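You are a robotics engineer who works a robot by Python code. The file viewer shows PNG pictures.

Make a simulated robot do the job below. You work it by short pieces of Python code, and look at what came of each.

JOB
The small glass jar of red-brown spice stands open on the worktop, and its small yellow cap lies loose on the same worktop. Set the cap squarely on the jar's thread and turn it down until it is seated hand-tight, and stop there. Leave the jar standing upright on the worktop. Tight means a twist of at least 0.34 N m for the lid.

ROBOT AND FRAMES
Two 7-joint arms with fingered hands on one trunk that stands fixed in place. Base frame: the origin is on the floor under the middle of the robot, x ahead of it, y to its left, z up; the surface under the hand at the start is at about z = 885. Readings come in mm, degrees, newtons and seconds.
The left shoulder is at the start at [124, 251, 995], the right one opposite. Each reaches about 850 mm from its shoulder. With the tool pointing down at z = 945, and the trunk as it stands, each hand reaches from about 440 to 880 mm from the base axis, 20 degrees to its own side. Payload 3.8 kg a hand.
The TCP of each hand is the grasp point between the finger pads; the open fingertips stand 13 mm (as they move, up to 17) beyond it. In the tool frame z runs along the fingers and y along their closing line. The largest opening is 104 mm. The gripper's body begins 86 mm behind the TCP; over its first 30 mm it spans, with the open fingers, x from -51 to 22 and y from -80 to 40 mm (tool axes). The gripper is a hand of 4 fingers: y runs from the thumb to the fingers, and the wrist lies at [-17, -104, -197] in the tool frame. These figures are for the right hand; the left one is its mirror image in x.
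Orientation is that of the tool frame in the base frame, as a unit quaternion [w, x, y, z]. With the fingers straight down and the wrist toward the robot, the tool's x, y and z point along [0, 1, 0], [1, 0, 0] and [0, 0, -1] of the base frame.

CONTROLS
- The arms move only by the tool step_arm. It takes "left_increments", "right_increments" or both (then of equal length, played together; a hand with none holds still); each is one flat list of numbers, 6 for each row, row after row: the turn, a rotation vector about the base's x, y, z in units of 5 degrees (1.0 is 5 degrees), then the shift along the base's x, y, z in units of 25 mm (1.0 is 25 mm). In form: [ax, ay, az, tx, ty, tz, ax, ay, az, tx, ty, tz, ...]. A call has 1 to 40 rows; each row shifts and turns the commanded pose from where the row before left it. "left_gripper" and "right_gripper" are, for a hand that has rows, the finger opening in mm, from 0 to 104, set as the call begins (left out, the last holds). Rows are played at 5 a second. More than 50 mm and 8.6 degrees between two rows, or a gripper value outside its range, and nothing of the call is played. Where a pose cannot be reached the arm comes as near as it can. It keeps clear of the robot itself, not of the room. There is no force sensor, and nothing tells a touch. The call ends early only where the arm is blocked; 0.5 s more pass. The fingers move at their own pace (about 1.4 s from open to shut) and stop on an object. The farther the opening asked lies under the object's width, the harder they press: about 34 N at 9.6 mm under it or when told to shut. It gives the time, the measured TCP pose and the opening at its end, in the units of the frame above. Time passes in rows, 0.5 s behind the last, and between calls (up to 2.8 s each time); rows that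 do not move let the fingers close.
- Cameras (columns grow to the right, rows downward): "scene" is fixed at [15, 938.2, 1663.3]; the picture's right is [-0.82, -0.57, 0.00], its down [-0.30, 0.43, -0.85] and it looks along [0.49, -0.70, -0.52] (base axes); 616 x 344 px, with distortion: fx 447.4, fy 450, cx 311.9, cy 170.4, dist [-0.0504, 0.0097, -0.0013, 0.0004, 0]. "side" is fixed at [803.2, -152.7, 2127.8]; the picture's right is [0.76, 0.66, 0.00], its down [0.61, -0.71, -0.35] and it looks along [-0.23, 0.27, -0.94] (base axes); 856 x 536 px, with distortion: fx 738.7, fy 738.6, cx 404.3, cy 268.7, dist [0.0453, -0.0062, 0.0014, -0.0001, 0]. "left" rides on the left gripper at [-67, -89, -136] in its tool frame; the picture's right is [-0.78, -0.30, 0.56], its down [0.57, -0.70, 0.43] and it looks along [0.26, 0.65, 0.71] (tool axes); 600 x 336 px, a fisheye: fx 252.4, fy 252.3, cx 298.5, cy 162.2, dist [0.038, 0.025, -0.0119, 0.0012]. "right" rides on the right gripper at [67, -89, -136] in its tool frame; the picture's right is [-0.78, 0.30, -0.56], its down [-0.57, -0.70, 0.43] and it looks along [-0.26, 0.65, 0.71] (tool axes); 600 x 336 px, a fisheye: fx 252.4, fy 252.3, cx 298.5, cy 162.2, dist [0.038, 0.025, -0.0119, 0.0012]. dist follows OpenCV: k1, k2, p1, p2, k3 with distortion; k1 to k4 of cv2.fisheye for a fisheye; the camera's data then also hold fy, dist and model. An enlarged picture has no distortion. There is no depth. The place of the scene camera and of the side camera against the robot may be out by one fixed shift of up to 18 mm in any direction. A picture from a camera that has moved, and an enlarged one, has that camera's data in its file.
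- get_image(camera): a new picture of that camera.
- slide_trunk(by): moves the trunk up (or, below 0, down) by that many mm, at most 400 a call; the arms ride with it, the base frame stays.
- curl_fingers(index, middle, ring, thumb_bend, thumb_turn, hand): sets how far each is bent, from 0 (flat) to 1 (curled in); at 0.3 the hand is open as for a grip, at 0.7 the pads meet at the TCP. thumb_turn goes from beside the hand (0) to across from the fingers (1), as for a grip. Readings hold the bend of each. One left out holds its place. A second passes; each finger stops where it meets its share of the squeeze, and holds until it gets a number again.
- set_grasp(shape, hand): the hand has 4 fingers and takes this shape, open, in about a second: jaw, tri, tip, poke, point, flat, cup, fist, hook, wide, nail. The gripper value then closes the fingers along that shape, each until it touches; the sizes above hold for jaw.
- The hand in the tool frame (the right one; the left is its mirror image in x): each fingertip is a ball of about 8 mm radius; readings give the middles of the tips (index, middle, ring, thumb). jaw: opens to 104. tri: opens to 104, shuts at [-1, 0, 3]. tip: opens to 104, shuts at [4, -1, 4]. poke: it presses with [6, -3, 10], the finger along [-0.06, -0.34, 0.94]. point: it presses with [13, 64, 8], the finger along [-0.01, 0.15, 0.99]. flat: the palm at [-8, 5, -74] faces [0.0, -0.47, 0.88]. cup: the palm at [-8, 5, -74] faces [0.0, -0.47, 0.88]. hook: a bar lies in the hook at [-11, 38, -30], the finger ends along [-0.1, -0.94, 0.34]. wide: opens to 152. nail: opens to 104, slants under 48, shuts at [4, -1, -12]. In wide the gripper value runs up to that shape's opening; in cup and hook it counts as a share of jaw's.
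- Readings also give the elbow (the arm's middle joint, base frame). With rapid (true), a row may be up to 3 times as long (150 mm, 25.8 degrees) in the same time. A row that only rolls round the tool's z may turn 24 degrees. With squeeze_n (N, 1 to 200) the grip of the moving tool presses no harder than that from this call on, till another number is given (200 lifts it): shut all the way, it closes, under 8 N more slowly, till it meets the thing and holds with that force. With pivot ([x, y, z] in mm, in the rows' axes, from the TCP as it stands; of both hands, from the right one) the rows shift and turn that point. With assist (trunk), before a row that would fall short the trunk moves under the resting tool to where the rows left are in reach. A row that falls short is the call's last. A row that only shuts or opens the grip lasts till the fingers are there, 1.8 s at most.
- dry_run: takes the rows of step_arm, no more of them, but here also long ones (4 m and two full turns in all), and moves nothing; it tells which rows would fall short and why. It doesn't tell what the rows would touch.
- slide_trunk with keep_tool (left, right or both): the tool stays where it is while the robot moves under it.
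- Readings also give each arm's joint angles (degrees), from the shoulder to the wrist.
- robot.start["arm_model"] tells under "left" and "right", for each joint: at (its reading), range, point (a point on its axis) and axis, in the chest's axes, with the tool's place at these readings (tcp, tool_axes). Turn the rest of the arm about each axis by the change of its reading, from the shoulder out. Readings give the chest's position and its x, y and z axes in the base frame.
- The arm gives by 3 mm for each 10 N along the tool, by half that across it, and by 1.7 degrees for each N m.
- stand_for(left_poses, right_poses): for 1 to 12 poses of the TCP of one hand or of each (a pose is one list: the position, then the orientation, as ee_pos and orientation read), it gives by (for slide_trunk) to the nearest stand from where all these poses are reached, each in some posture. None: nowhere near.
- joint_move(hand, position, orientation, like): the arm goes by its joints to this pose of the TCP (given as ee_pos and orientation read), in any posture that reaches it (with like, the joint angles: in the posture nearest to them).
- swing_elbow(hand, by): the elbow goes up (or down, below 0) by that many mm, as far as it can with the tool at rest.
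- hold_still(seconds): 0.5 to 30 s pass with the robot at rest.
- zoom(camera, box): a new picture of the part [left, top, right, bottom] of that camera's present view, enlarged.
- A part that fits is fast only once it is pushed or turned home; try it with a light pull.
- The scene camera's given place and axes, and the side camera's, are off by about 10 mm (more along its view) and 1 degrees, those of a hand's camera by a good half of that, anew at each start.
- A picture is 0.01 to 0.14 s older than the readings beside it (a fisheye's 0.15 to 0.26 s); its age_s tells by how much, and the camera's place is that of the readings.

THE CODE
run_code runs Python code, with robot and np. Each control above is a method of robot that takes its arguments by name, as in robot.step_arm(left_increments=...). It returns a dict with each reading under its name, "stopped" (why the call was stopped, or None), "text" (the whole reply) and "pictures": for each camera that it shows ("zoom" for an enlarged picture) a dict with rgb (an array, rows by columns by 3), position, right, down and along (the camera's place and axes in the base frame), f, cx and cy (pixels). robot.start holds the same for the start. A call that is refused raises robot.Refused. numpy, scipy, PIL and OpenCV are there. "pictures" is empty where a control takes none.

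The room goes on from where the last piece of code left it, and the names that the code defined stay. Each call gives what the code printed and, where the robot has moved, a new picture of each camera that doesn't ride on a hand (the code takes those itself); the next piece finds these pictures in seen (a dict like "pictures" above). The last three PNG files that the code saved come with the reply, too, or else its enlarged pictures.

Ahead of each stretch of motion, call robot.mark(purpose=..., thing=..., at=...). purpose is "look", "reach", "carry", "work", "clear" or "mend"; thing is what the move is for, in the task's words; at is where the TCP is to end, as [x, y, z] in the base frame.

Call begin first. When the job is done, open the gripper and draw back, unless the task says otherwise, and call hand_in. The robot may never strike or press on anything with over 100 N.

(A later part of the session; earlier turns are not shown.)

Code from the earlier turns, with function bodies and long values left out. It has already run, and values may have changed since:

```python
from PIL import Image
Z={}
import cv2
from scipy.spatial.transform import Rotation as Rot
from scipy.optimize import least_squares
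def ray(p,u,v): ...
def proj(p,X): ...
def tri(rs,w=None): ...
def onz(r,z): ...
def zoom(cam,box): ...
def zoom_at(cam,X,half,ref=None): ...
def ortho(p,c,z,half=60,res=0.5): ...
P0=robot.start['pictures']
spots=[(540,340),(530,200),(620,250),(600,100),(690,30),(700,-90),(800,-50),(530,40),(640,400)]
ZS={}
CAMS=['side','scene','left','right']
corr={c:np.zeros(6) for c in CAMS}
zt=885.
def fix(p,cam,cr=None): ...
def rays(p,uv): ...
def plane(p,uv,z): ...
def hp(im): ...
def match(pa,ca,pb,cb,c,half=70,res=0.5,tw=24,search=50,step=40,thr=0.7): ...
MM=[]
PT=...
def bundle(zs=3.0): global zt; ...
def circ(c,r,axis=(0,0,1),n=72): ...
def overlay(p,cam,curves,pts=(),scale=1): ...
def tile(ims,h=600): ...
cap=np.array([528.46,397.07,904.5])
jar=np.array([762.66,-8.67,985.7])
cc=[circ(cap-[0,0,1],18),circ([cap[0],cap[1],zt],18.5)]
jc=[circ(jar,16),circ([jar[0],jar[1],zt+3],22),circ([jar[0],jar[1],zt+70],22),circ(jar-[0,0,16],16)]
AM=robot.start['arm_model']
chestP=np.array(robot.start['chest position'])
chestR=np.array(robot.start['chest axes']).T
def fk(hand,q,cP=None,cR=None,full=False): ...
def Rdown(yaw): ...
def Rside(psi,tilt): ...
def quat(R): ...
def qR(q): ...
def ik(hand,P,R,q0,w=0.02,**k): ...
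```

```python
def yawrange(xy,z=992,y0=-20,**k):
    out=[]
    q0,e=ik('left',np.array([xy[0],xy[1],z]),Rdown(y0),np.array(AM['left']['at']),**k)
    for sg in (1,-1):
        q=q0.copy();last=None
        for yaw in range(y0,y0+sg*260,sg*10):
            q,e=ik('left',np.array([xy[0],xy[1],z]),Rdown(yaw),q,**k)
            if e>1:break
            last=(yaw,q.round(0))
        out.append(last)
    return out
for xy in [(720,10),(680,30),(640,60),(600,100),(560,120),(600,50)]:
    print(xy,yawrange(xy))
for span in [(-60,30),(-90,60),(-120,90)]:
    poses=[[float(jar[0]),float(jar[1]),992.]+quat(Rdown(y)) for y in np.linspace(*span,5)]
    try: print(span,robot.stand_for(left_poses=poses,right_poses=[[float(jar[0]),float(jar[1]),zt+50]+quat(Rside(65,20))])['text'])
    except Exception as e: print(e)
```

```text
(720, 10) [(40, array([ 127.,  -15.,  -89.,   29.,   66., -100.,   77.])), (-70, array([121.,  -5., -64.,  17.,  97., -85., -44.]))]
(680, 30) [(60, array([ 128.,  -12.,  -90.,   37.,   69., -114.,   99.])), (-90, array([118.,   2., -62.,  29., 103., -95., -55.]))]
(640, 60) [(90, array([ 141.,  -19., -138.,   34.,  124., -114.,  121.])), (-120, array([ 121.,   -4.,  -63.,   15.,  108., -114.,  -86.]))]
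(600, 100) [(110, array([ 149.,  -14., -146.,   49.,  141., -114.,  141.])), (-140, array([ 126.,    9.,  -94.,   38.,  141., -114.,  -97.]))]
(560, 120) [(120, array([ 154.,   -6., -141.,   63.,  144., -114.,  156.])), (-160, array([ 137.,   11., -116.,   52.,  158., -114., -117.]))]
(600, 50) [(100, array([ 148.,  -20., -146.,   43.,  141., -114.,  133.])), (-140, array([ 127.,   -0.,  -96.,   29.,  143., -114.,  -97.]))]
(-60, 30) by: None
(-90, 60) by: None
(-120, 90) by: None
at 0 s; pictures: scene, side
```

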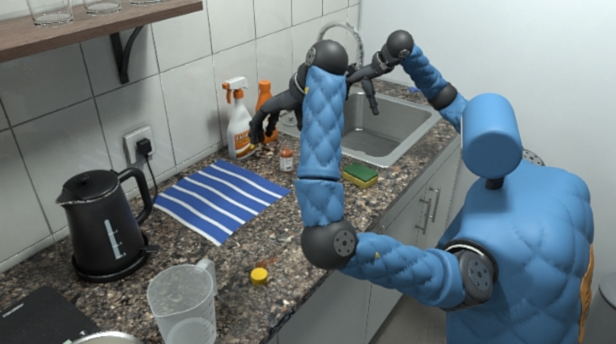

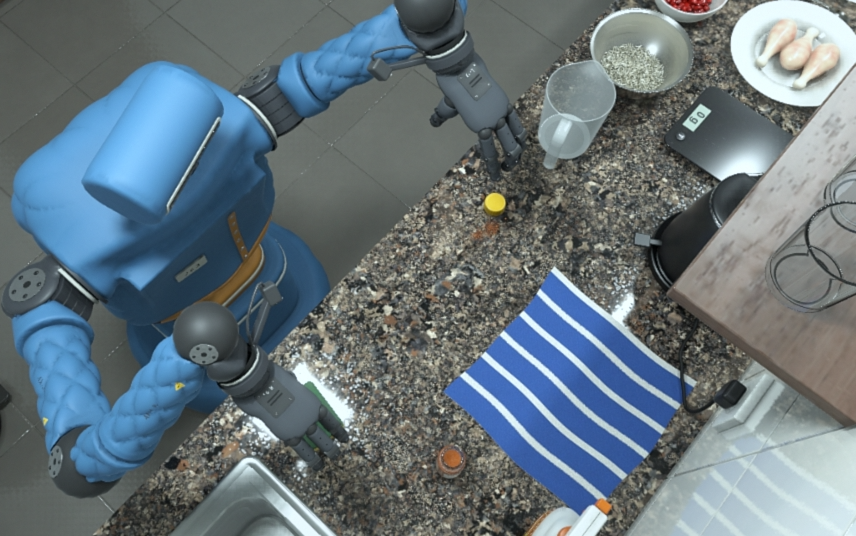

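```python
Z['side_jug']=zoom('side',[480,50,630,220]);Z['scene_jug']=zoom('scene',[135,240,285,344]);Z['left_jug']=zoom('left',[190,255,300,336])
for k in ['side_jug','scene_jug','left_jug']: Image.fromarray(Z[k]['rgb']).save(k+'.png')
print('edge',plane(fix(P0['side'],'side'),[(470,150),(400,218),(330,292)],zt).round(0))
print('cloth',plane(fix(P0['side'],'side'),[(446,391),(554,267)],zt).round(0))
```

```text
edge [[421. 458. 887.]
 [415. 265. 887.]
 [418.  77. 887.]]
cloth [[683.  78. 887.]
 [684. 374. 887.]]
at 0 s; pictures: side_jug.png, scene_jug.png, left_jug.png
```

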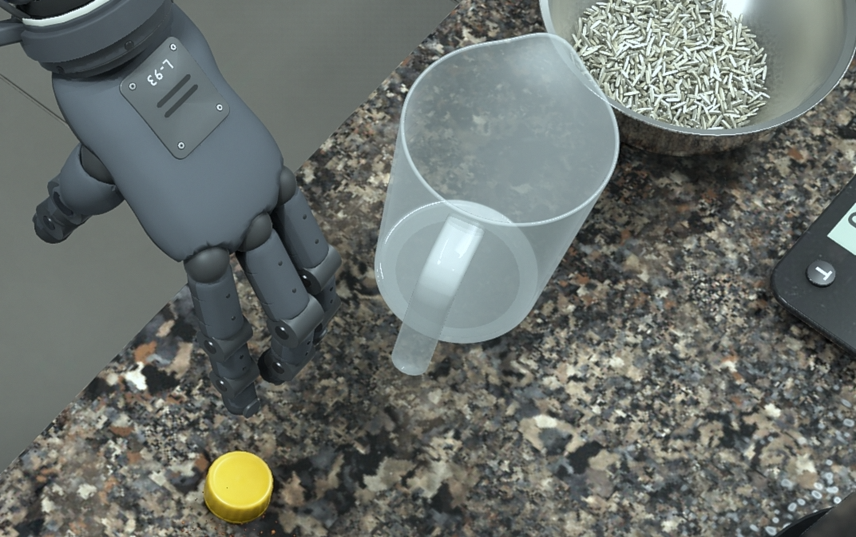

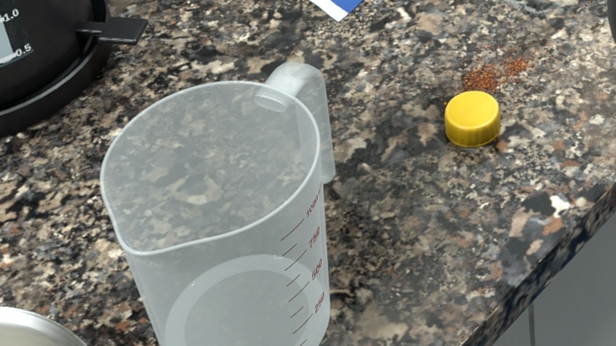

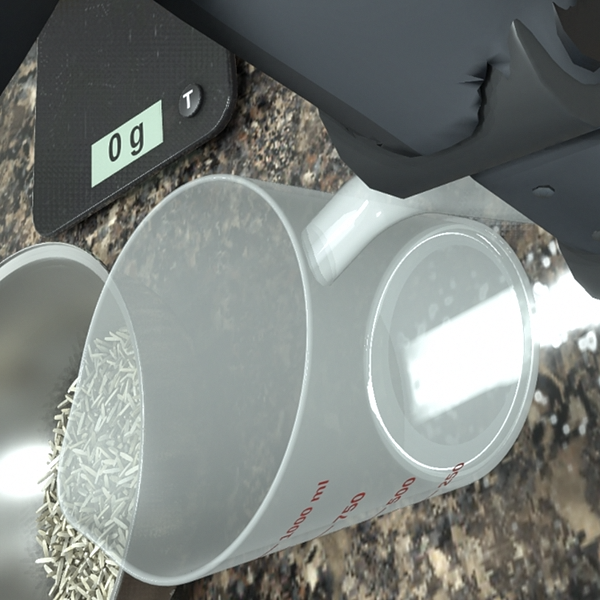

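```python
sj,cj=fix(Z['side_jug'],'side'),fix(Z['scene_jug'],'scene')
print('handle tip',tri([ray(sj,409,362),ray(cj,322,175)]),'handle top',tri([ray(sj,437,290),ray(cj,305,72)]),'rim centre',tri([ray(sj,508,135),ray(cj,213,162)]))
def tool(r,hand): return np.array(r[hand+'_ee_pos']),qR(r[hand+'_orientation'])
def tips(r,hand):
    P,R=tool(r,hand);return P+np.array(r[hand+'_fingertips'])@R.T
Image.fromarray(overlay(Z['side_jug'],'side',[],tips(robot.start,'left'))).save('a.png')
from scipy.spatial.transform import Slerp
def rows_from(poses):
    out=[]
    for (p0,R0),(p1,R1) in zip(poses[:-1],poses[1:]):
        out+=list(np.degrees(Rot.from_matrix(R1@R0.T).as_rotvec())/5)+list((np.array(p1)-p0)/25)
    return [float(x) for x in out]
def ease(n):
    s=np.linspace(0,1,n+1);return 0.5*s+0.5*(3*s**2-2*s**3)
def path(A,B,n,via=None,s=None):
    s=ease(n) if s is None else s
    rv=Rot.from_matrix(B[1]@A[1].T).as_rotvec()
    out=[]
    for t in s:
        if via is None: p=(1-t)*A[0]+t*B[0]
        else: p=(1-t)**2*A[0]+2*t*(1-t)*np.array(via)+t*t*B[0]
        out.append((p,Rot.from_rotvec(rv*t).as_matrix()@A[1]))
    return out
cmd={h:tool(robot.start,h) for h in('left','right')}
Rr=Rside(65,25)
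gR=np.array([jar[0],jar[1],zt+48])
preR=(gR-Rr[:,2]*75+[0,0,15],Rr)
pr=path(cmd['right'],preR,17)
print(preR[0],np.degrees(Rot.from_matrix(Rr@cmd['right'][1].T).magnitude()))
print(robot.dry_run(right_increments=rows_from(pr))['text'])
for w in (0.02,):
    q=np.array(AM['right']['at'])
    for P,R in pr+path(preR,(gR,Rr),3)[1:]+path((gR,Rr),(np.array([610,110,zt+48]),Rside(70,25)),4)[1:]:
        q,e=ik('right',P,R,q);pts=fk('right',q,full=True)[2]
        print(P.round(0),q.round(0),round(e,1),pts[3].round(0),pts[5].round(0))
```

```text
handle tip (array([557.82, 510.74, 922.08]), [np.float64(1.038812107412636), np.float64(1.0388121074128465)]) handle top (array([ 560.63,  507.93, 1008.62]), [np.float64(0.07250351997702402), np.float64(0.07250351997692543)]) rim centre (array([ 534.63,  600.  , 1026.85]), [np.float64(0.1411768132201974), np.float64(0.14117681322007772)])
[733.93 -70.27 981.77] 69.20627027676913
every row is in reach
right fingertips at the last pose, as now bent (base frame): [[789.0, -88.0, 993.0], [786.0, -97.0, 972.0], [779.0, -109.0, 952.0], [678.0, -44.0, 983.0]]
[ 587. -116. 1114.] [ 126.   22.  -57.   87.   71. -114.   56.] 0.0 [ 409. -347. 1115.] [ 483. -133. 1311.]
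[ 592. -115. 1110.] [ 125.   23.  -57.   88.   71. -113.   58.] 0.0 [ 411. -351. 1109.] [ 486. -138. 1305.]
[ 598. -113. 1104.] [ 123.   23.  -56.   89.   70. -111.   60.] 0.0 [ 412. -356. 1101.] [ 490. -143. 1297.]
[ 606. -110. 1097.] [ 121.   24.  -56.   90.   69. -108.   63.] 0.0 [ 414. -361. 1090.] [ 494. -150. 1286.]
[ 614. -108. 1089.] [ 119.   25.  -55.   91.   68. -106.   65.] 0.0 [ 415. -367. 1079.] [ 499. -157. 1274.]
[ 624. -105. 1081.] [ 116.   27.  -54.   93.   67. -103.   68.] 0.0 [ 416. -373. 1065.] [ 504. -164. 1260.]
[ 634. -102. 1072.] [113.  28. -53.  94.  65. -99.  71.] 0.0 [ 417. -379. 1051.] [ 509. -171. 1244.]
[ 644.  -98. 1063.] [110.  29. -52.  96.  64. -96.  75.] 0.0 [ 417. -385. 1035.] [ 515. -177. 1227.]
[ 655.  -95. 1053.] [107.  30. -51.  97.  61. -92.  78.] 0.0 [ 416. -390. 1019.] [ 520. -183. 1208.]
[ 666.  -92. 1043.] [104.  31. -50.  99.  59. -88.  81.] 0.0 [ 415. -394. 1002.] [ 526. -188. 1188.]
[ 676.  -88. 1033.] [100.  31. -50. 100.  56. -84.  85.] 0.0 [ 413. -397.  985.] [ 531. -192. 1168.]
[ 687.  -85. 1024.] [ 97.  31. -49. 101.  54. -79.  88.] 0.0 [ 411. -399.  969.] [ 536. -195. 1147.]
[ 697.  -82. 1015.] [ 94.  32. -48. 101.  51. -76.  92.] 0.0 [ 408. -400.  953.] [ 541. -196. 1127.]
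[ 706.  -79. 1007.] [ 91.  31. -48. 101.  48. -72.  95.] 0.0 [ 406. -400.  938.] [ 546. -197. 1108.]
[715. -76. 999.] [ 88.  31. -47. 101.  45. -68.  98.] 0.0 [ 404. -398.  924.] [ 551. -197. 1090.]
[722. -74. 992.] [ 85.  31. -46. 101.  42. -65. 100.] 0.0 [ 402. -396.  912.] [ 555. -196. 1074.]
[729. -72. 986.] [ 83.  30. -46. 101.  39. -63. 102.] 0.0 [ 400. -393.  902.] [ 558. -195. 1060.]
[734. -70. 982.] [ 82.  29. -45. 100.  37. -61. 104.] 0.0 [ 398. -391.  894.] [ 561. -194. 1050.]
[742. -52. 968.] [ 81.  27. -47.  98.  34. -60. 105.] 0.0 [ 403. -375.  888.] [ 570. -176. 1036.]
[754. -27. 949.] [ 81.  23. -49.  94.  31. -57. 106.] 0.0 [ 409. -354.  880.] [ 581. -151. 1017.]
[763.  -9. 935.] [ 80.  20. -50.  90.  28. -56. 106.] 0.0 [ 413. -337.  876.] [ 590. -132. 1003.]
[732.  15. 935.] [ 79.  19. -51.  96.  25. -60. 110.] 0.0 [ 411. -331.  867.] [ 561. -111. 1003.]
[686.  51. 935.] [ 77.  16. -52. 104.  20. -66. 114.] 0.0 [ 409. -317.  857.] [ 519.  -80. 1003.]
[641.  86. 935.] [ 76.  13. -55. 110.  16. -72. 118.] 0.0 [ 409. -297.  848.] [ 477.  -49. 1003.]
[610. 110. 935.] [ 75.   9. -57. 113.  14. -77. 120.] 0.0 [ 410. -279.  844.] [ 449.  -28. 1003.]
at 0 s; pictures: scene, side, a.png
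```

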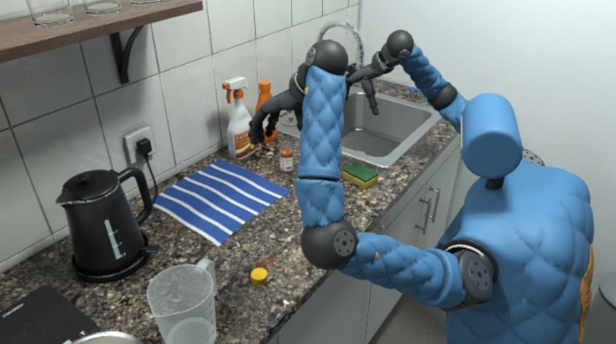

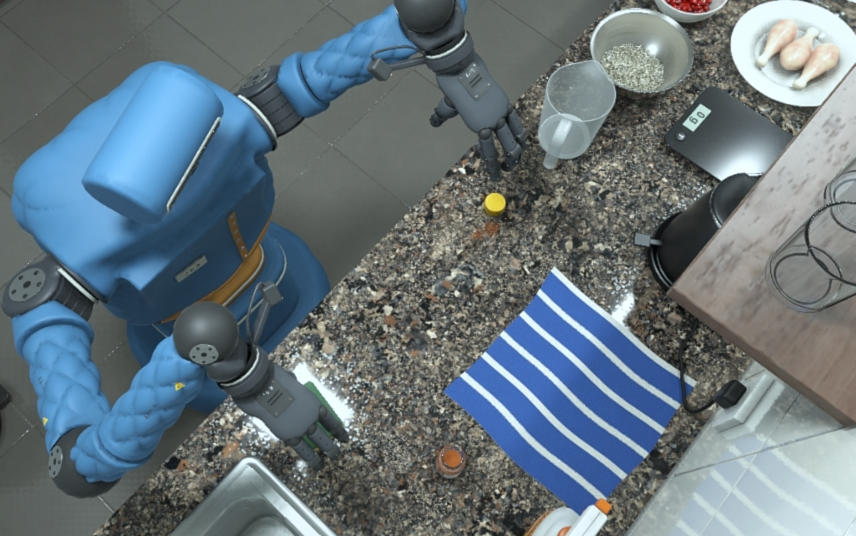

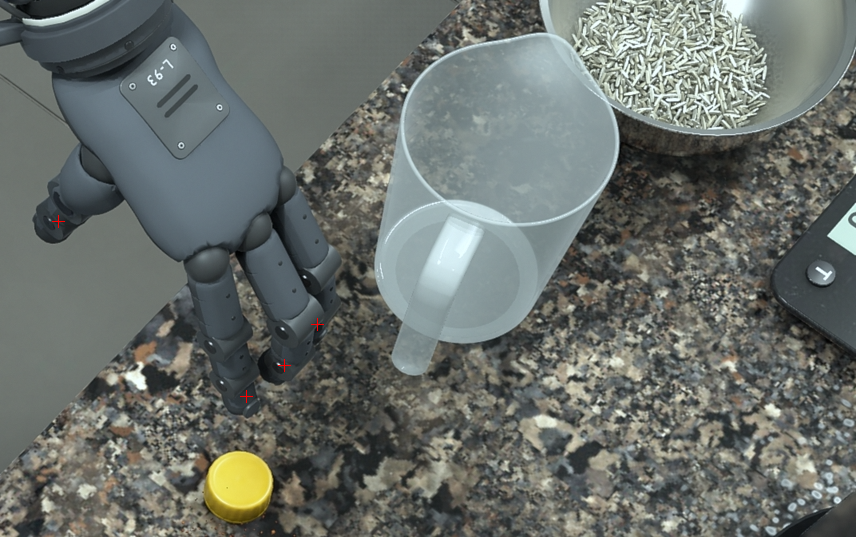

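```python
def ik_el(hand,P,R,ez,q0):
    rg=np.array(AM[hand]['range'])
    def f(q):
        p,r,pts=fk(hand,q,full=True);return np.r_[p-P,np.degrees(Rot.from_matrix(r@R.T).as_rotvec())*3,0.3*(pts[3][2]-ez),0.001*(q-q0)]
    s=least_squares(f,np.clip(q0,rg[:,0]+1.1,rg[:,1]-1.1),bounds=(rg[:,0]+1,rg[:,1]-1))
    return s.x,np.linalg.norm(s.fun[:6])
for P,R in [(gR,Rside(65,25)),(gR,Rside(65,30)),(np.array([610,110,zt+48]),Rside(65,25)),(np.array([610,110,zt+48]),Rside(80,25))]:
    q=np.array([80,20,-50,90,28,-56,106.])
    print(P)
    for ez in (900,950,1000,1050,1100):
        q,e=ik_el('right',P,R,ez,q);pts=fk('right',q,full=True)[2]
        print('  ',q.round(0),round(e,1),pts[3].round(0),pts[5].round(0))
```

```text
[762.66  -8.67 935.07]
   [ 85.  23. -58.  90.  30. -53. 113.] 0.0 [ 416. -353.  900.] [ 590. -132. 1003.]
   [ 96.  27. -74.  90.  32. -47. 126.] 0.0 [ 421. -373.  950.] [ 590. -132. 1003.]
   [107.  29. -90.  90.  33. -41. 139.] 0.0 [ 421. -380. 1000.] [ 590. -132. 1003.]
   [ 118.   27. -106.   90.   31.  -35.  154.] 0.0 [ 419. -373. 1050.] [ 590. -132. 1003.]
   [ 129.   23. -121.   90.   26.  -30.  171.] 0.6 [ 414. -355. 1098.] [ 590. -132. 1004.]
[762.66  -8.67 935.07]
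   [ 85.  20. -54.  89.  32. -59. 106.] 0.0 [ 421. -340.  900.] [ 593. -126. 1019.]
   [ 96.  26. -71.  89.  36. -52. 118.] 0.0 [ 424. -364.  950.] [ 593. -126. 1019.]
   [107.  28. -87.  89.  39. -45. 129.] 0.0 [ 424. -373. 1000.] [ 593. -126. 1019.]
   [ 118.   27. -103.   89.   40.  -39.  142.] 0.0 [ 421. -369. 1050.] [ 593. -126. 1019.]
   [ 129.   23. -119.   89.   38.  -31.  157.] 0.0 [ 414. -352. 1100.] [ 593. -126. 1019.]
[610.   110.   935.07]
   [ 87.  13. -70. 113.  14. -79. 137.] 0.0 [ 431. -294.  900.] [ 437.  -14. 1003.]
   [ 97.  15. -80. 113.  18. -76. 147.] 0.0 [ 440. -308.  950.] [ 437.  -14. 1003.]
   [107.  16. -89. 113.  22. -73. 157.] 0.0 [ 442. -313. 1000.] [ 437.  -14. 1003.]
   [117.  16. -99. 113.  25. -69. 167.] 0.0 [ 438. -309. 1050.] [ 437.  -14. 1003.]
   [ 123.   15. -104.  113.   28.  -65.  171.] 4.9 [ 432. -304. 1081.] [ 439.  -13. 1009.]
[610.   110.   935.07]
   [ 86.  19. -67. 111.  27. -60. 124.] 0.0 [ 424. -330.  900.] [ 475.  -54. 1003.]
   [ 97.  22. -78. 111.  28. -55. 135.] 0.0 [ 431. -345.  950.] [ 475.  -54. 1003.]
   [107.  23. -90. 111.  27. -51. 146.] 0.0 [ 433. -350. 1000.] [ 475.  -54. 1003.]
   [ 117.   22. -101.  111.   25.  -46.  159.] 0.0 [ 429. -346. 1050.] [ 475.  -54. 1003.]
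   [ 127.   20. -111.  111.   23.  -42.  171.] 1.1 [ 421. -334. 1096.] [ 475.  -54. 1004.]
at 0 s; pictures: none, as the robot has not moved
```

```python
qg,e=ik_el('right',preR[0],preR[1],1040,np.array([107,29,-90,90,33,-41,139.]))
print(qg.round(1),e)
q0=np.array(AM['right']['at'])
for t in np.linspace(0,1,8):
    P,R,pts=fk('right',q0+(qg-q0)*t,full=True)
    print(P.round(0),pts[3].round(0),(P+np.array(robot.start['right_fingertips'])@R.T).round(0).tolist())
q=qg
for P,R in path(preR,(gR,Rr),3)[1:]+path((gR,Rr),(np.array([610,110,zt+48]),Rside(75,25)),4)[1:]:
    q,e=ik('right',P,R,q);pts=fk('right',q,full=True)[2]
    print(P.round(0),q.round(0),round(e,1),pts[3].round(0),pts[5].round(0))
```

```text
[116.4  40.3 -94.1 100.3  41.4 -39.7 136.8] 7.265469261423649e-06
[ 581. -116. 1119.] [ 410. -345. 1115.] [[640.0, -104.0, 1116.0], [641.0, -127.0, 1115.0], [640.0, -151.0, 1119.0], [521.0, -115.0, 1118.0]]
[ 625. -105. 1104.] [ 410. -358. 1105.] [[685.0, -102.0, 1109.0], [682.0, -124.0, 1104.0], [678.0, -148.0, 1104.0], [566.0, -95.0, 1097.0]]
[ 664.  -97. 1090.] [ 408. -371. 1094.] [[723.0, -102.0, 1101.0], [719.0, -123.0, 1092.0], [712.0, -146.0, 1088.0], [607.0, -80.0, 1079.0]]
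[ 696.  -91. 1074.] [ 406. -384. 1083.] [[754.0, -102.0, 1089.0], [749.0, -121.0, 1077.0], [741.0, -143.0, 1069.0], [642.0, -68.0, 1062.0]]
[ 720.  -86. 1057.] [ 403. -398. 1072.] [[776.0, -101.0, 1074.0], [772.0, -118.0, 1059.0], [764.0, -138.0, 1046.0], [668.0, -59.0, 1045.0]]
[ 735.  -80. 1036.] [ 398. -411. 1061.] [[790.0, -98.0, 1053.0], [786.0, -113.0, 1035.0], [779.0, -130.0, 1019.0], [683.0, -52.0, 1026.0]]
[ 739.  -75. 1011.] [ 393. -423. 1051.] [[795.0, -94.0, 1025.0], [792.0, -105.0, 1005.0], [786.0, -120.0, 987.0], [687.0, -47.0, 1005.0]]
[734. -70. 982.] [ 386. -436. 1040.] [[791.0, -88.0, 991.0], [787.0, -97.0, 970.0], [781.0, -109.0, 949.0], [680.0, -44.0, 982.0]]
[742. -52. 968.] [114.  37. -94.  98.  38. -40. 139.] 0.0 [ 398. -420. 1032.] [ 570. -176. 1036.]
[754. -27. 949.] [111.  32. -94.  94.  35. -40. 141.] 0.0 [ 412. -397. 1020.] [ 581. -151. 1017.]
[763.  -9. 935.] [110.  29. -93.  90.  32. -40. 142.] 0.0 [ 421. -379. 1011.] [ 590. -132. 1003.]
[732.  15. 935.] [109.  28. -93.  96.  30. -43. 144.] 0.0 [ 422. -378. 1010.] [ 563. -114. 1003.]
[686.  51. 935.] [109.  27. -92. 103.  28. -49. 148.] 0.0 [ 425. -370. 1008.] [ 525.  -88. 1003.]
[641.  86. 935.] [109.  24. -91. 109.  26. -54. 151.] 0.0 [ 431. -354. 1007.] [ 487.  -61. 1003.]
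[610. 110. 935.] [108.  21. -91. 112.  25. -57. 152.] 0.0 [ 436. -340. 1007.] [ 461.  -42. 1003.]
at 0 s; pictures: none, as the robot has not moved
```

```python
def show(r,hands=('left','right')):
    print('t',r['t'],'stopped',r['stopped'])
    for h in hands:
        if h+'_ee_pos' in r:
            print(h,r[h+'_ee_pos'],r[h+'_orientation'],'open',r[h+'_opening'],r[h+'_shape'],'bend',r[h+'_bend'],'\n   tips',r[h+'_fingertips'],'\n   q',r[h+'_joint angles'],'elbow',r[h+'_elbow'])
    print('chest',r.get('chest position'))
L=lambda a:[round(float(x),2) for x in a]
robot.mark(purpose='reach',thing='spice jar',at=L(gR))
r=robot.set_grasp(shape='tri',hand='right')
r=robot.joint_move(hand='right',position=L(preR[0]),orientation=quat(preR[1]),like=L(qg))
cmd['right']=preR
show(r)
p=robot.get_image(camera='right')['pictures']['right'];P1r=p
Image.fromarray(overlay(p,'right',jc,tips(r,'right'),2)).save('a.png')
```

```text
t 3.4 stopped None
left [513.7, 304.0, 1206.6] [0.0, 0.707, 0.707, -0.001] open 103.6 jaw bend [0.3, 0.3, 0.3, 0.3, 0.98] 
   tips [[-11.8, 58.5, 2.8], [11.5, 61.3, 3.5], [35.8, 59.8, 0.4], [0.6, -60.2, 1.2]] 
   q [148.2, 46.1, -68.0, 83.5, 90.6, -115.6, 38.2] elbow [295.9, 466.4, 1163.6]
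right [735.3, -68.3, 979.3] [-0.291, 0.711, 0.452, 0.453] open 103.5 tri bend [0.3, 0.3, 0.95, 0.3, 0.98] 
   tips [[11.8, 59.2, 3.2], [-11.5, 59.6, 4.1], [-29.8, -6.8, -54.4], [0.4, -60.0, 0.9]] 
   q [112.6, 40.6, -88.2, 101.0, 42.1, -42.5, 133.0] elbow [384.6, -438.1, 1022.4]
chest [110.2, 0.1, 998.2]
at 3 s; pictures: scene, side, a.png
```

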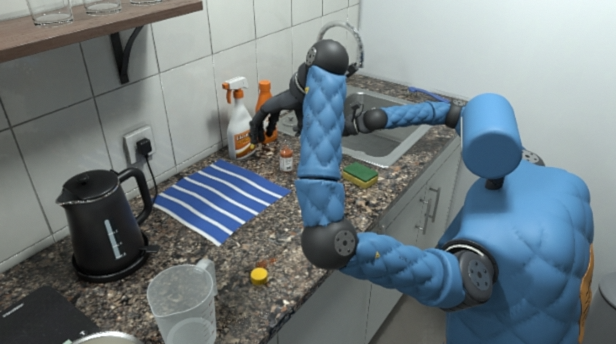

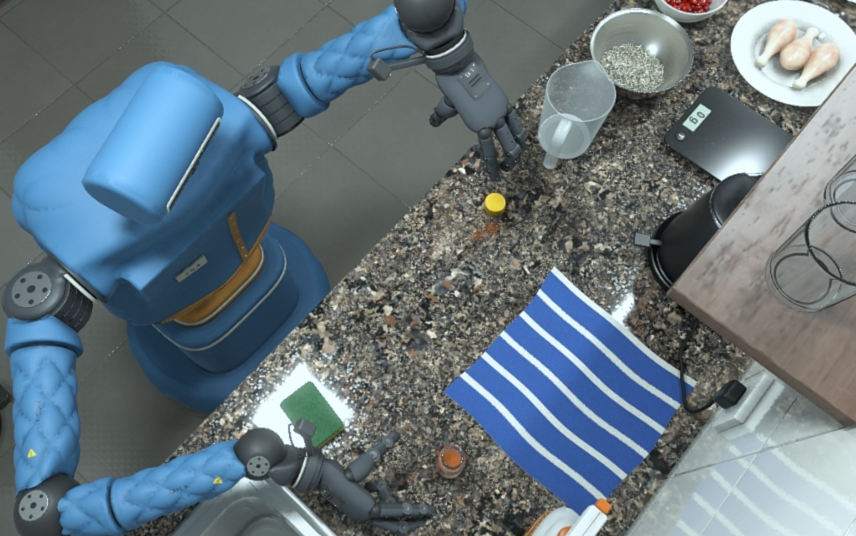

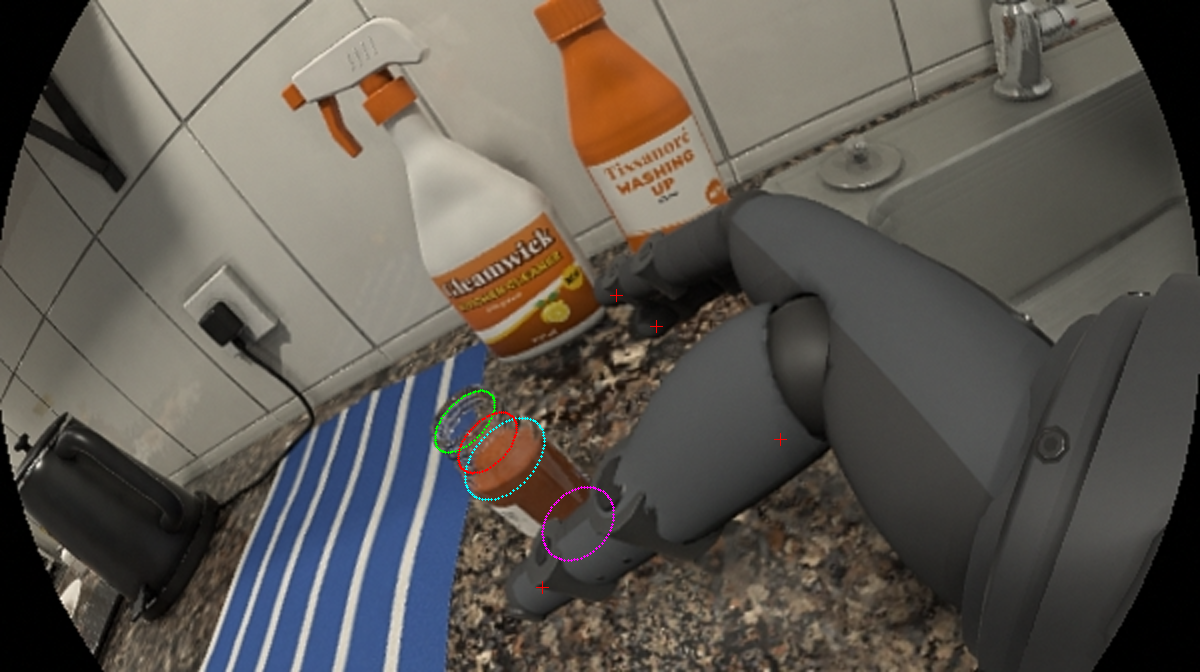

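```python
def addviews(cam,spots_,half=40,refcam='side',rhalf=40):
    p=robot.get_image(camera=cam)['pictures'][cam];n=0
    for c in spots_:
        X=np.array([c[0],c[1],zt]);u,v=proj(fix(p,cam),X)[0];h,w=p['rgb'].shape[:2]
        if not(15<u<w-15 and 15<v<h-15): continue
        a=zoom_at(cam,X,half,fix(p,cam));b=zoom_at(refcam,X,rhalf,fix(P0[refcam],refcam))
        m=match(b,refcam,a,cam,c,search=16,thr=0.72)
        print(c,len(m),end='; ')
        if len(m)>2: MM.append((b,refcam,a,cam,m))
    return p
g=robot.get_image(camera='right');print(g['text'][:1200])
P1r=addviews('right',[(690,0),(680,-70),(640,40),(830,0),(860,-60),(620,120),(600,-10)],half=55)
Z['r1_jar']=zoom_at('right',jar-[0,0,35],45,fix(P1r,'right'))
Image.fromarray(Z['r1_jar']['rgb']).save('r1.png')
bundle(4)
```

```text
taken
(680, -70) 6; (830, 0) 9; (860, -60) 8; 
rms 0.37076282200569144 zt 886.6863269016513 1.2624614619391312
side [ 0.41 -0.23 -0.54 -3.74  7.1  10.14] [0.11 0.12 0.12 2.89 3.4  2.3 ]
scene [-0.69 -0.02 -0.66  4.54 12.44  5.18] [0.12 0.16 0.11 4.06 2.63 3.7 ]
left [-0.16  0.17 -0.73 -4.23 -1.39 -2.24] [0.09 0.07 0.09 1.05 1.74 2.2 ]
right [-0.31  0.22  0.33  0.76 -0.52  0.52] [0.06 0.08 0.11 1.02 1.19 2.43]
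(array([528.82, 399.31, 904.21]), [np.float64(0.1468051751361934), np.float64(0.2441032076226691), np.float64(0.10746408688289698)])
(array([765.07,  -8.12, 985.87]), [np.float64(0.21373803563888497), np.float64(0.743745358753311), np.float64(0.9598780332389917), np.float64(0.47067688812588004)])
at 3 s; pictures: r1.png
```

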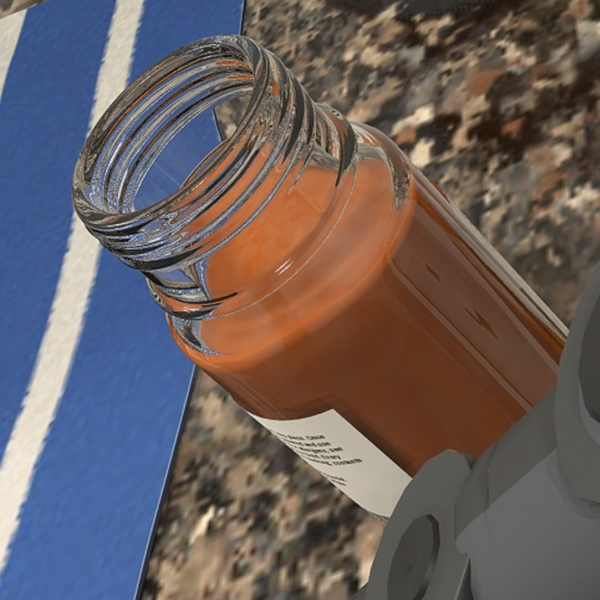

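```python
jar=tri([ray(fix(p,c),u,v) for p,c,u,v in PT[1]])[0];cap=tri([ray(fix(p,c),u,v) for p,c,u,v in PT[0]])[0]
def jarc(m,ax=(0,0,1)):
    a=np.array(ax,float);a/=np.linalg.norm(a)
    return [circ(m-a*0.7,16.3,a),circ(m-a*96,21,a),circ(m-a*33,21,a),circ(m-a*16,16,a)]
Image.fromarray(overlay(Z['r1_jar'],'right',jarc(jar),[jar],1.5)).save('a.png')
print(P1r['position'],r['right_ee_pos'],P0['right']['position'])
P,R=tool(r,'right');print(R.T@(P1r['position']-P),R.T@P1r['along'])
P,R=tool(robot.start,'right');print(R.T@(P0['right']['position']-P),R.T@P0['right']['along'])
```

```text
[ 614.7 -119.6 1100.8] [735.3, -68.3, 979.3] [ 497.4  -49.  1251. ]
[  69.01  -88.22 -139.26] [-0.27  0.65  0.71]
[  67.33  -89.49 -136.55] [-0.27  0.65  0.71]
at 3 s; pictures: a.png
```

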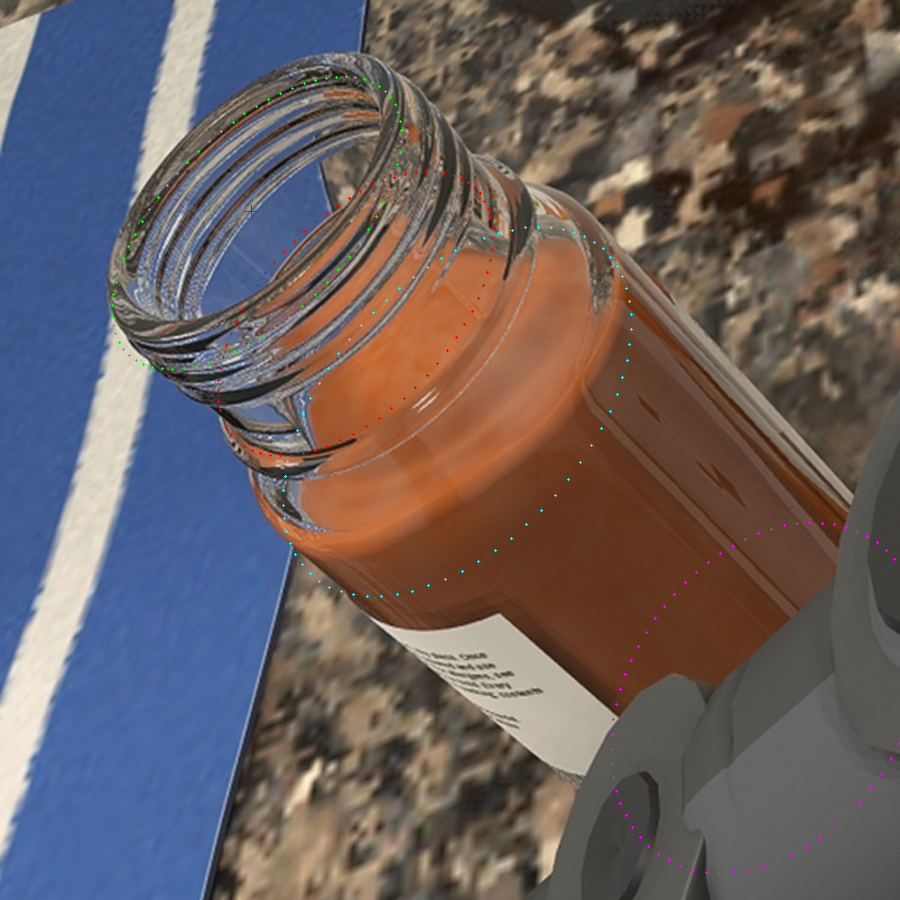

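```python
PT[1].append((Z['r1_jar'],'right',168,130.5))
bundle(4)
jar=tri([ray(fix(p,c),u,v) for p,c,u,v in PT[1]])[0];cap=tri([ray(fix(p,c),u,v) for p,c,u,v in PT[0]])[0]
hd=np.array([np.cos(np.radians(65)),np.sin(np.radians(65)),0])
gR=np.array([jar[0],jar[1],zt+50])-hd*3
pp=path(cmd['right'],(gR,Rr),6,via=gR-Rr[:,2]*35)
robot.mark(purpose='reach',thing='spice jar',at=L(gR))
r=robot.step_arm(right_increments=rows_from(pp),right_gripper=62)
cmd['right']=pp[-1];print(gR);show(r,['right'])
p=robot.get_image(camera='right')['pictures']['right']
Image.fromarray(overlay(p,'right',jarc(jar),tips(r,'right'),2)).save('a.png')
z=zoom_at('side',jar-[0,0,45],50,fix(P0['side'],'side'))
Image.fromarray(overlay(z,'side',[],tips(r,'right'))).save('b.png')
z=zoom_at('left',jar-[0,0,45],45,fix(P0['left'],'left'))
Image.fromarray(overlay(z,'left',[],tips(r,'right'))).save('c.png')
print(tips(r,'right')-[jar[0],jar[1],zt])
```

```text
rms 0.37293297407297166 zt 886.4263342809442 1.252251946425088
side [ 0.44 -0.25 -0.59 -3.62  7.9   9.71] [0.11 0.12 0.11 2.88 3.36 2.28]
scene [-0.67 -0.06 -0.69  5.63 12.92  4.61] [0.12 0.16 0.11 4.   2.61 3.68]
left [-0.2   0.15 -0.76 -3.95 -1.37 -2.51] [0.08 0.07 0.09 1.04 1.74 2.2 ]
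right [-0.29  0.19  0.29  1.08 -0.31  0.69] [0.06 0.08 0.1  1.   1.18 2.43]
(array([528.39, 399.22, 903.94]), [np.float64(0.14730062056037455), np.float64(0.25031820211314454), np.float64(0.1173415637906921)])
(array([765.38,  -8.4 , 985.81]), [np.float64(0.2123570306323543), np.float64(0.9073181872056584), np.float64(0.8131610760394058), np.float64(0.5740628430340993), np.float64(0.9426935930971622)])
[764.11 -11.12 936.43]
t 5.7 stopped None
right [765.1, -12.5, 936.1] [-0.29, 0.712, 0.452, 0.452] open 61.6 tri bend [0.46, 0.46, 0.95, 0.46, 0.99] 
   tips [[10.0, 37.4, 3.6], [-10.9, 40.0, 4.0], [-29.8, -6.8, -54.4], [0.2, -39.3, 3.1]] 
   q [106.8, 29.5, -88.2, 91.2, 33.4, -41.8, 137.3] elbow [420.2, -385.5, 994.3]
chest [109.9, 0.4, 997.7]
[[ 36.81 -13.14  57.05]
 [ 35.5  -21.89  37.93]
 [-32.64 -57.3   45.71]
 [-34.67  15.15  48.71]]
at 6 s; pictures: scene, side, a.png, b.png, c.png
```

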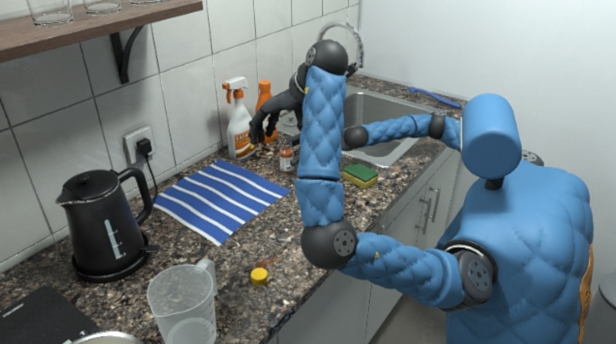

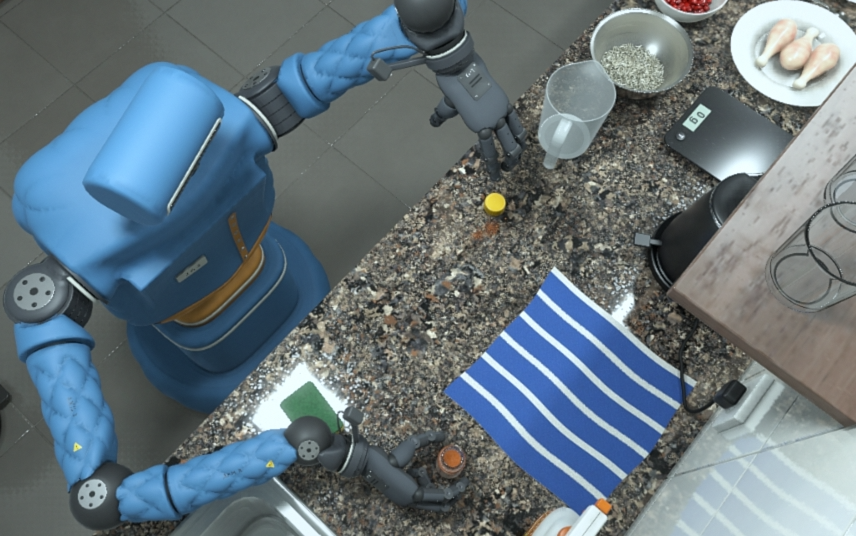

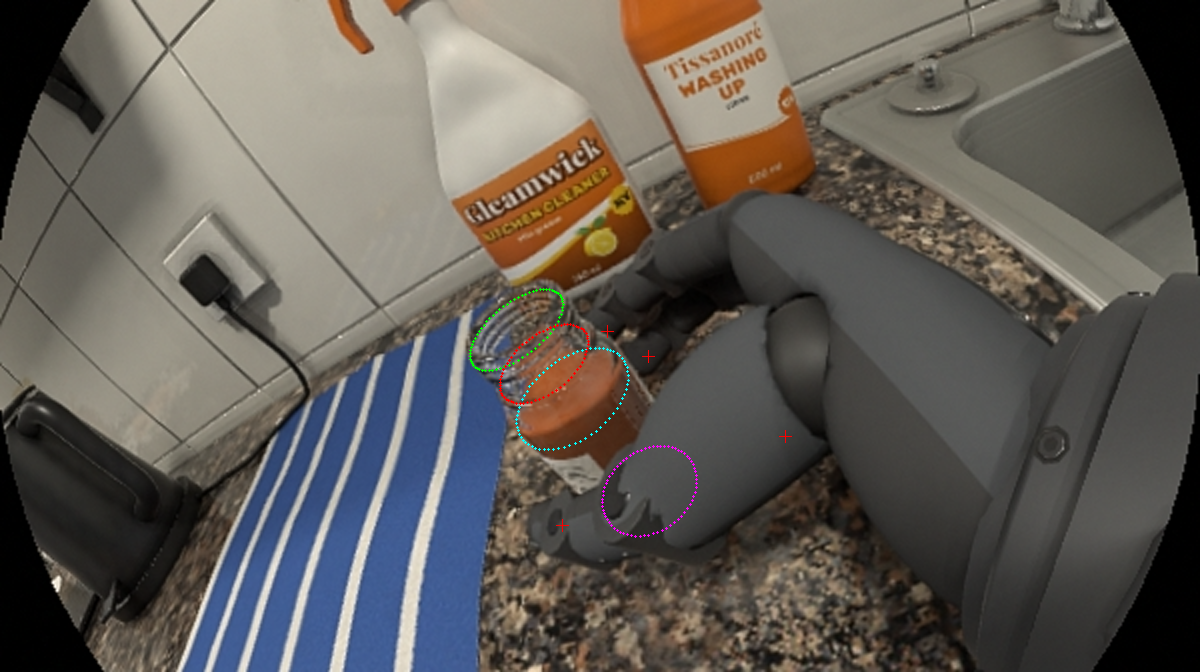

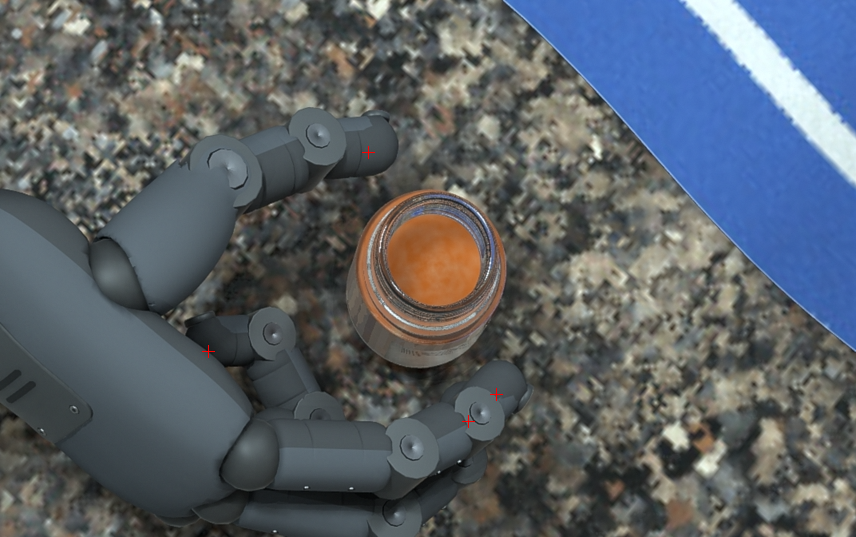

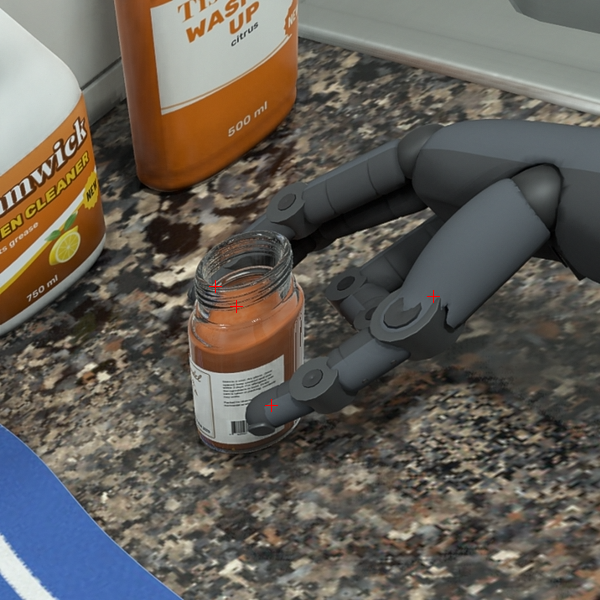

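```python
r=robot.step_arm(right_increments=[0]*6,right_gripper=0,squeeze_n=40)
show(r,['right']);rG=r
print(tips(r,'right')-[jar[0],jar[1],zt])
def look3(X,curves,cams=(('side',40),('left',35),('right',55)),name='a.png',pts=(),h=640):
    ims=[];out={}
    for cam,half in cams:
        p=robot.get_image(camera=cam)['pictures'][cam]
        z=zoom_at(cam,X,half,fix(p,cam));out[cam]=z
        im=overlay(z,cam,curves,pts)
        H_,W_=im.shape[:2]
        if W_>H_: im=im[:,(W_-H_)//2:(W_+H_)//2]
        ims.append(im)
    Image.fromarray(tile(ims,h)).save(name)
    return out
V=look3(jar-[0,0,40],jarc(jar))
```

```text
t 7.6 stopped None
right [765.1, -12.6, 936.4] [-0.29, 0.712, 0.452, 0.453] open 29.1 tri bend [0.57, 0.57, 0.99, 0.6, 1.0] 
   tips [[9.0, 24.1, 3.9], [-10.9, 25.1, 3.8], [-30.0, -6.8, -59.1], [-1.1, -26.2, 2.8]] 
   q [106.9, 29.5, -88.2, 91.2, 33.5, -41.8, 137.3] elbow [420.2, -385.5, 994.3]
chest [109.8, 0.3, 997.7]
[[ 24.68  -7.77  56.41]
 [ 21.93 -15.85  38.4 ]
 [-34.5  -61.32  47.72]
 [-23.14   8.78  47.89]]
at 8 s; pictures: scene, side, a.png
```

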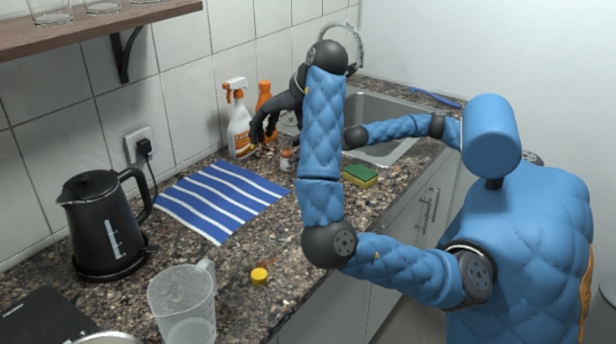

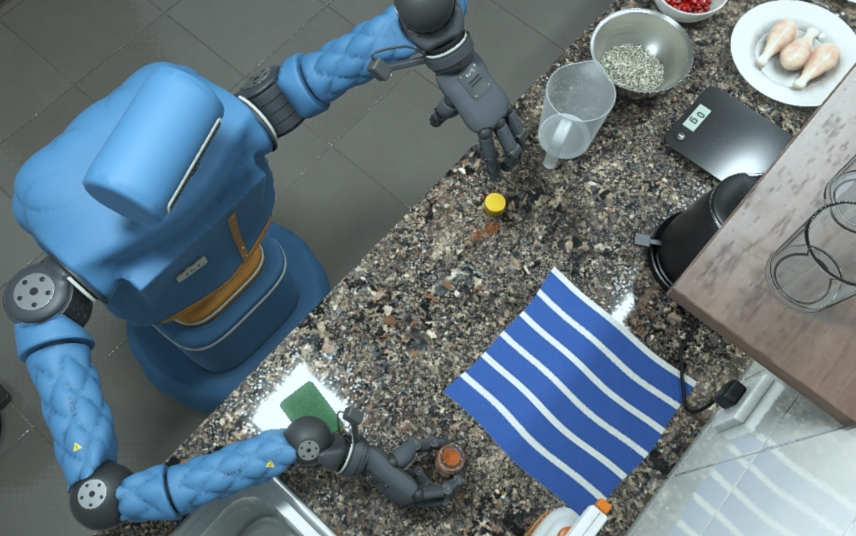

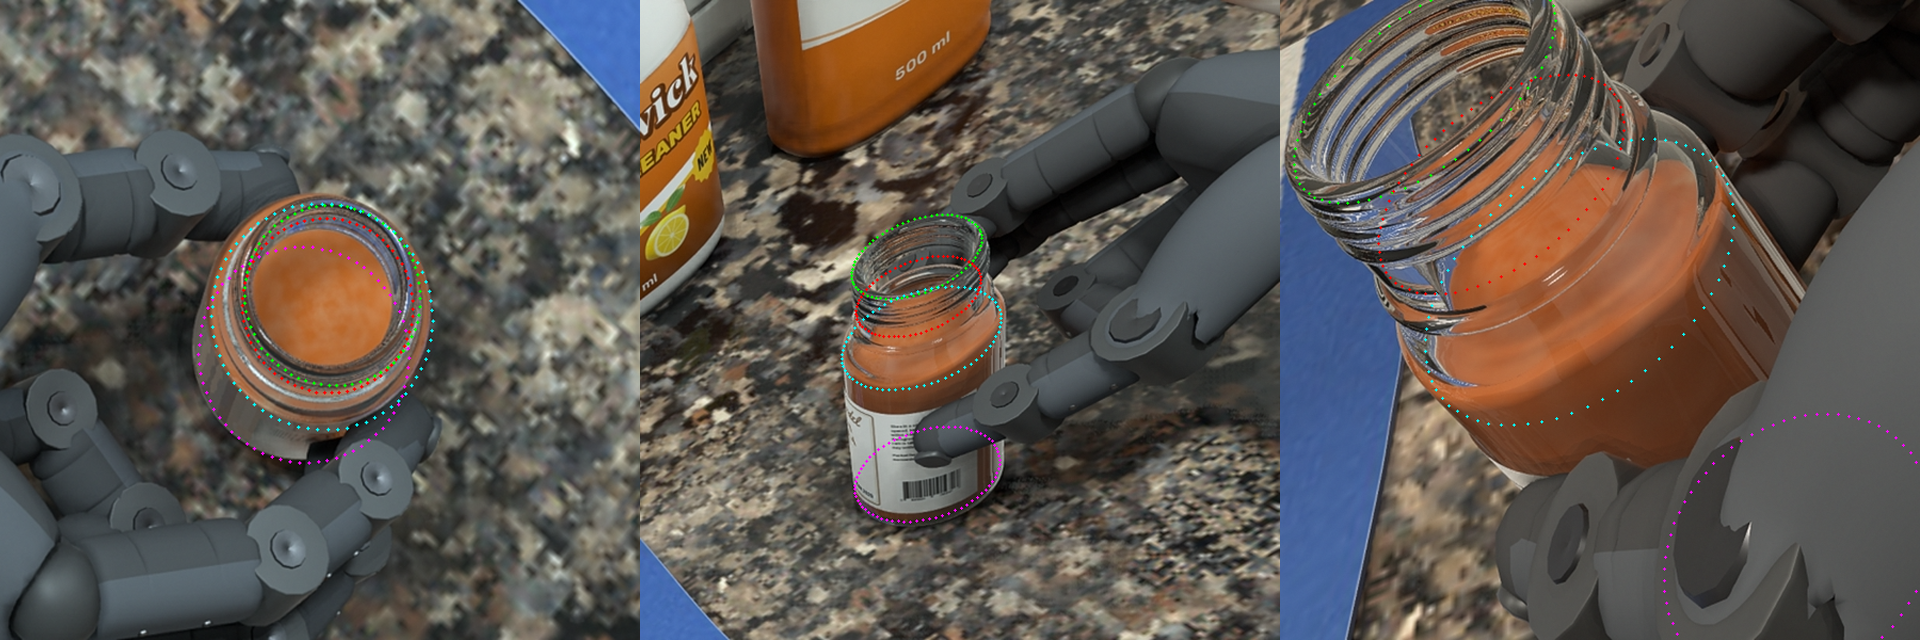

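```python
Rr2=Rside(72,25)
gR2=np.array([606,108,gR[2]])
def bez3(A,B,c1,c2,n):
    rv=Rot.from_matrix(B[1]@A[1].T).as_rotvec();out=[]
    for t in ease(n):
        p=(1-t)**3*A[0]+3*t*(1-t)**2*np.array(c1)+3*t*t*(1-t)*np.array(c2)+t**3*B[0]
        out.append((p,Rot.from_rotvec(rv*(3*t*t-2*t**3)).as_matrix()@A[1]))
    return out
pp=bez3(cmd['right'],(gR2,Rr2),gR+[0,0,30],gR2+[0,0,30],14)
d=robot.dry_run(right_increments=rows_from(pp));print(d['text'])
if 'every row is in reach' in d['text']:
    robot.mark(purpose='carry',thing='spice jar',at=L(gR2))
    r=robot.step_arm(right_increments=rows_from(pp));cmd['right']=pp[-1];show(r,['right'])
    Pg,Rg=tool(rG,'right');P,R=tool(r,'right')
    jar2=P+R@Rg.T@(jar-Pg);print(jar2)
    V=look3(jar2-[0,0,40],jarc(jar2),cams=(('side',40),('left',35),('right',70)))
```

```text
every row is in reach
right fingertips at the last pose, as now bent (base frame): [[631.0, 107.0, 943.0], [629.0, 99.0, 925.0], [579.0, 46.0, 935.0], [581.0, 118.0, 934.0]]
t 11.0 stopped None
right [607.0, 107.9, 936.6] [-0.315, 0.684, 0.496, 0.433] open 28.5 tri bend [0.57, 0.57, 1.0, 0.6, 1.0] 
   tips [[9.0, 24.1, 3.9], [-10.9, 25.1, 3.8], [-30.1, -3.8, -64.3], [0.4, -26.8, 3.2]] 
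   q [105.6, 20.4, -87.2, 114.4, 23.7, -64.7, 151.3] elbow [438.4, -334.3, 994.5]
chest [109.6, 2.0, 1000.6]
[606.76 112.4  985.98]
at 11 s; pictures: scene, side, a.png
```

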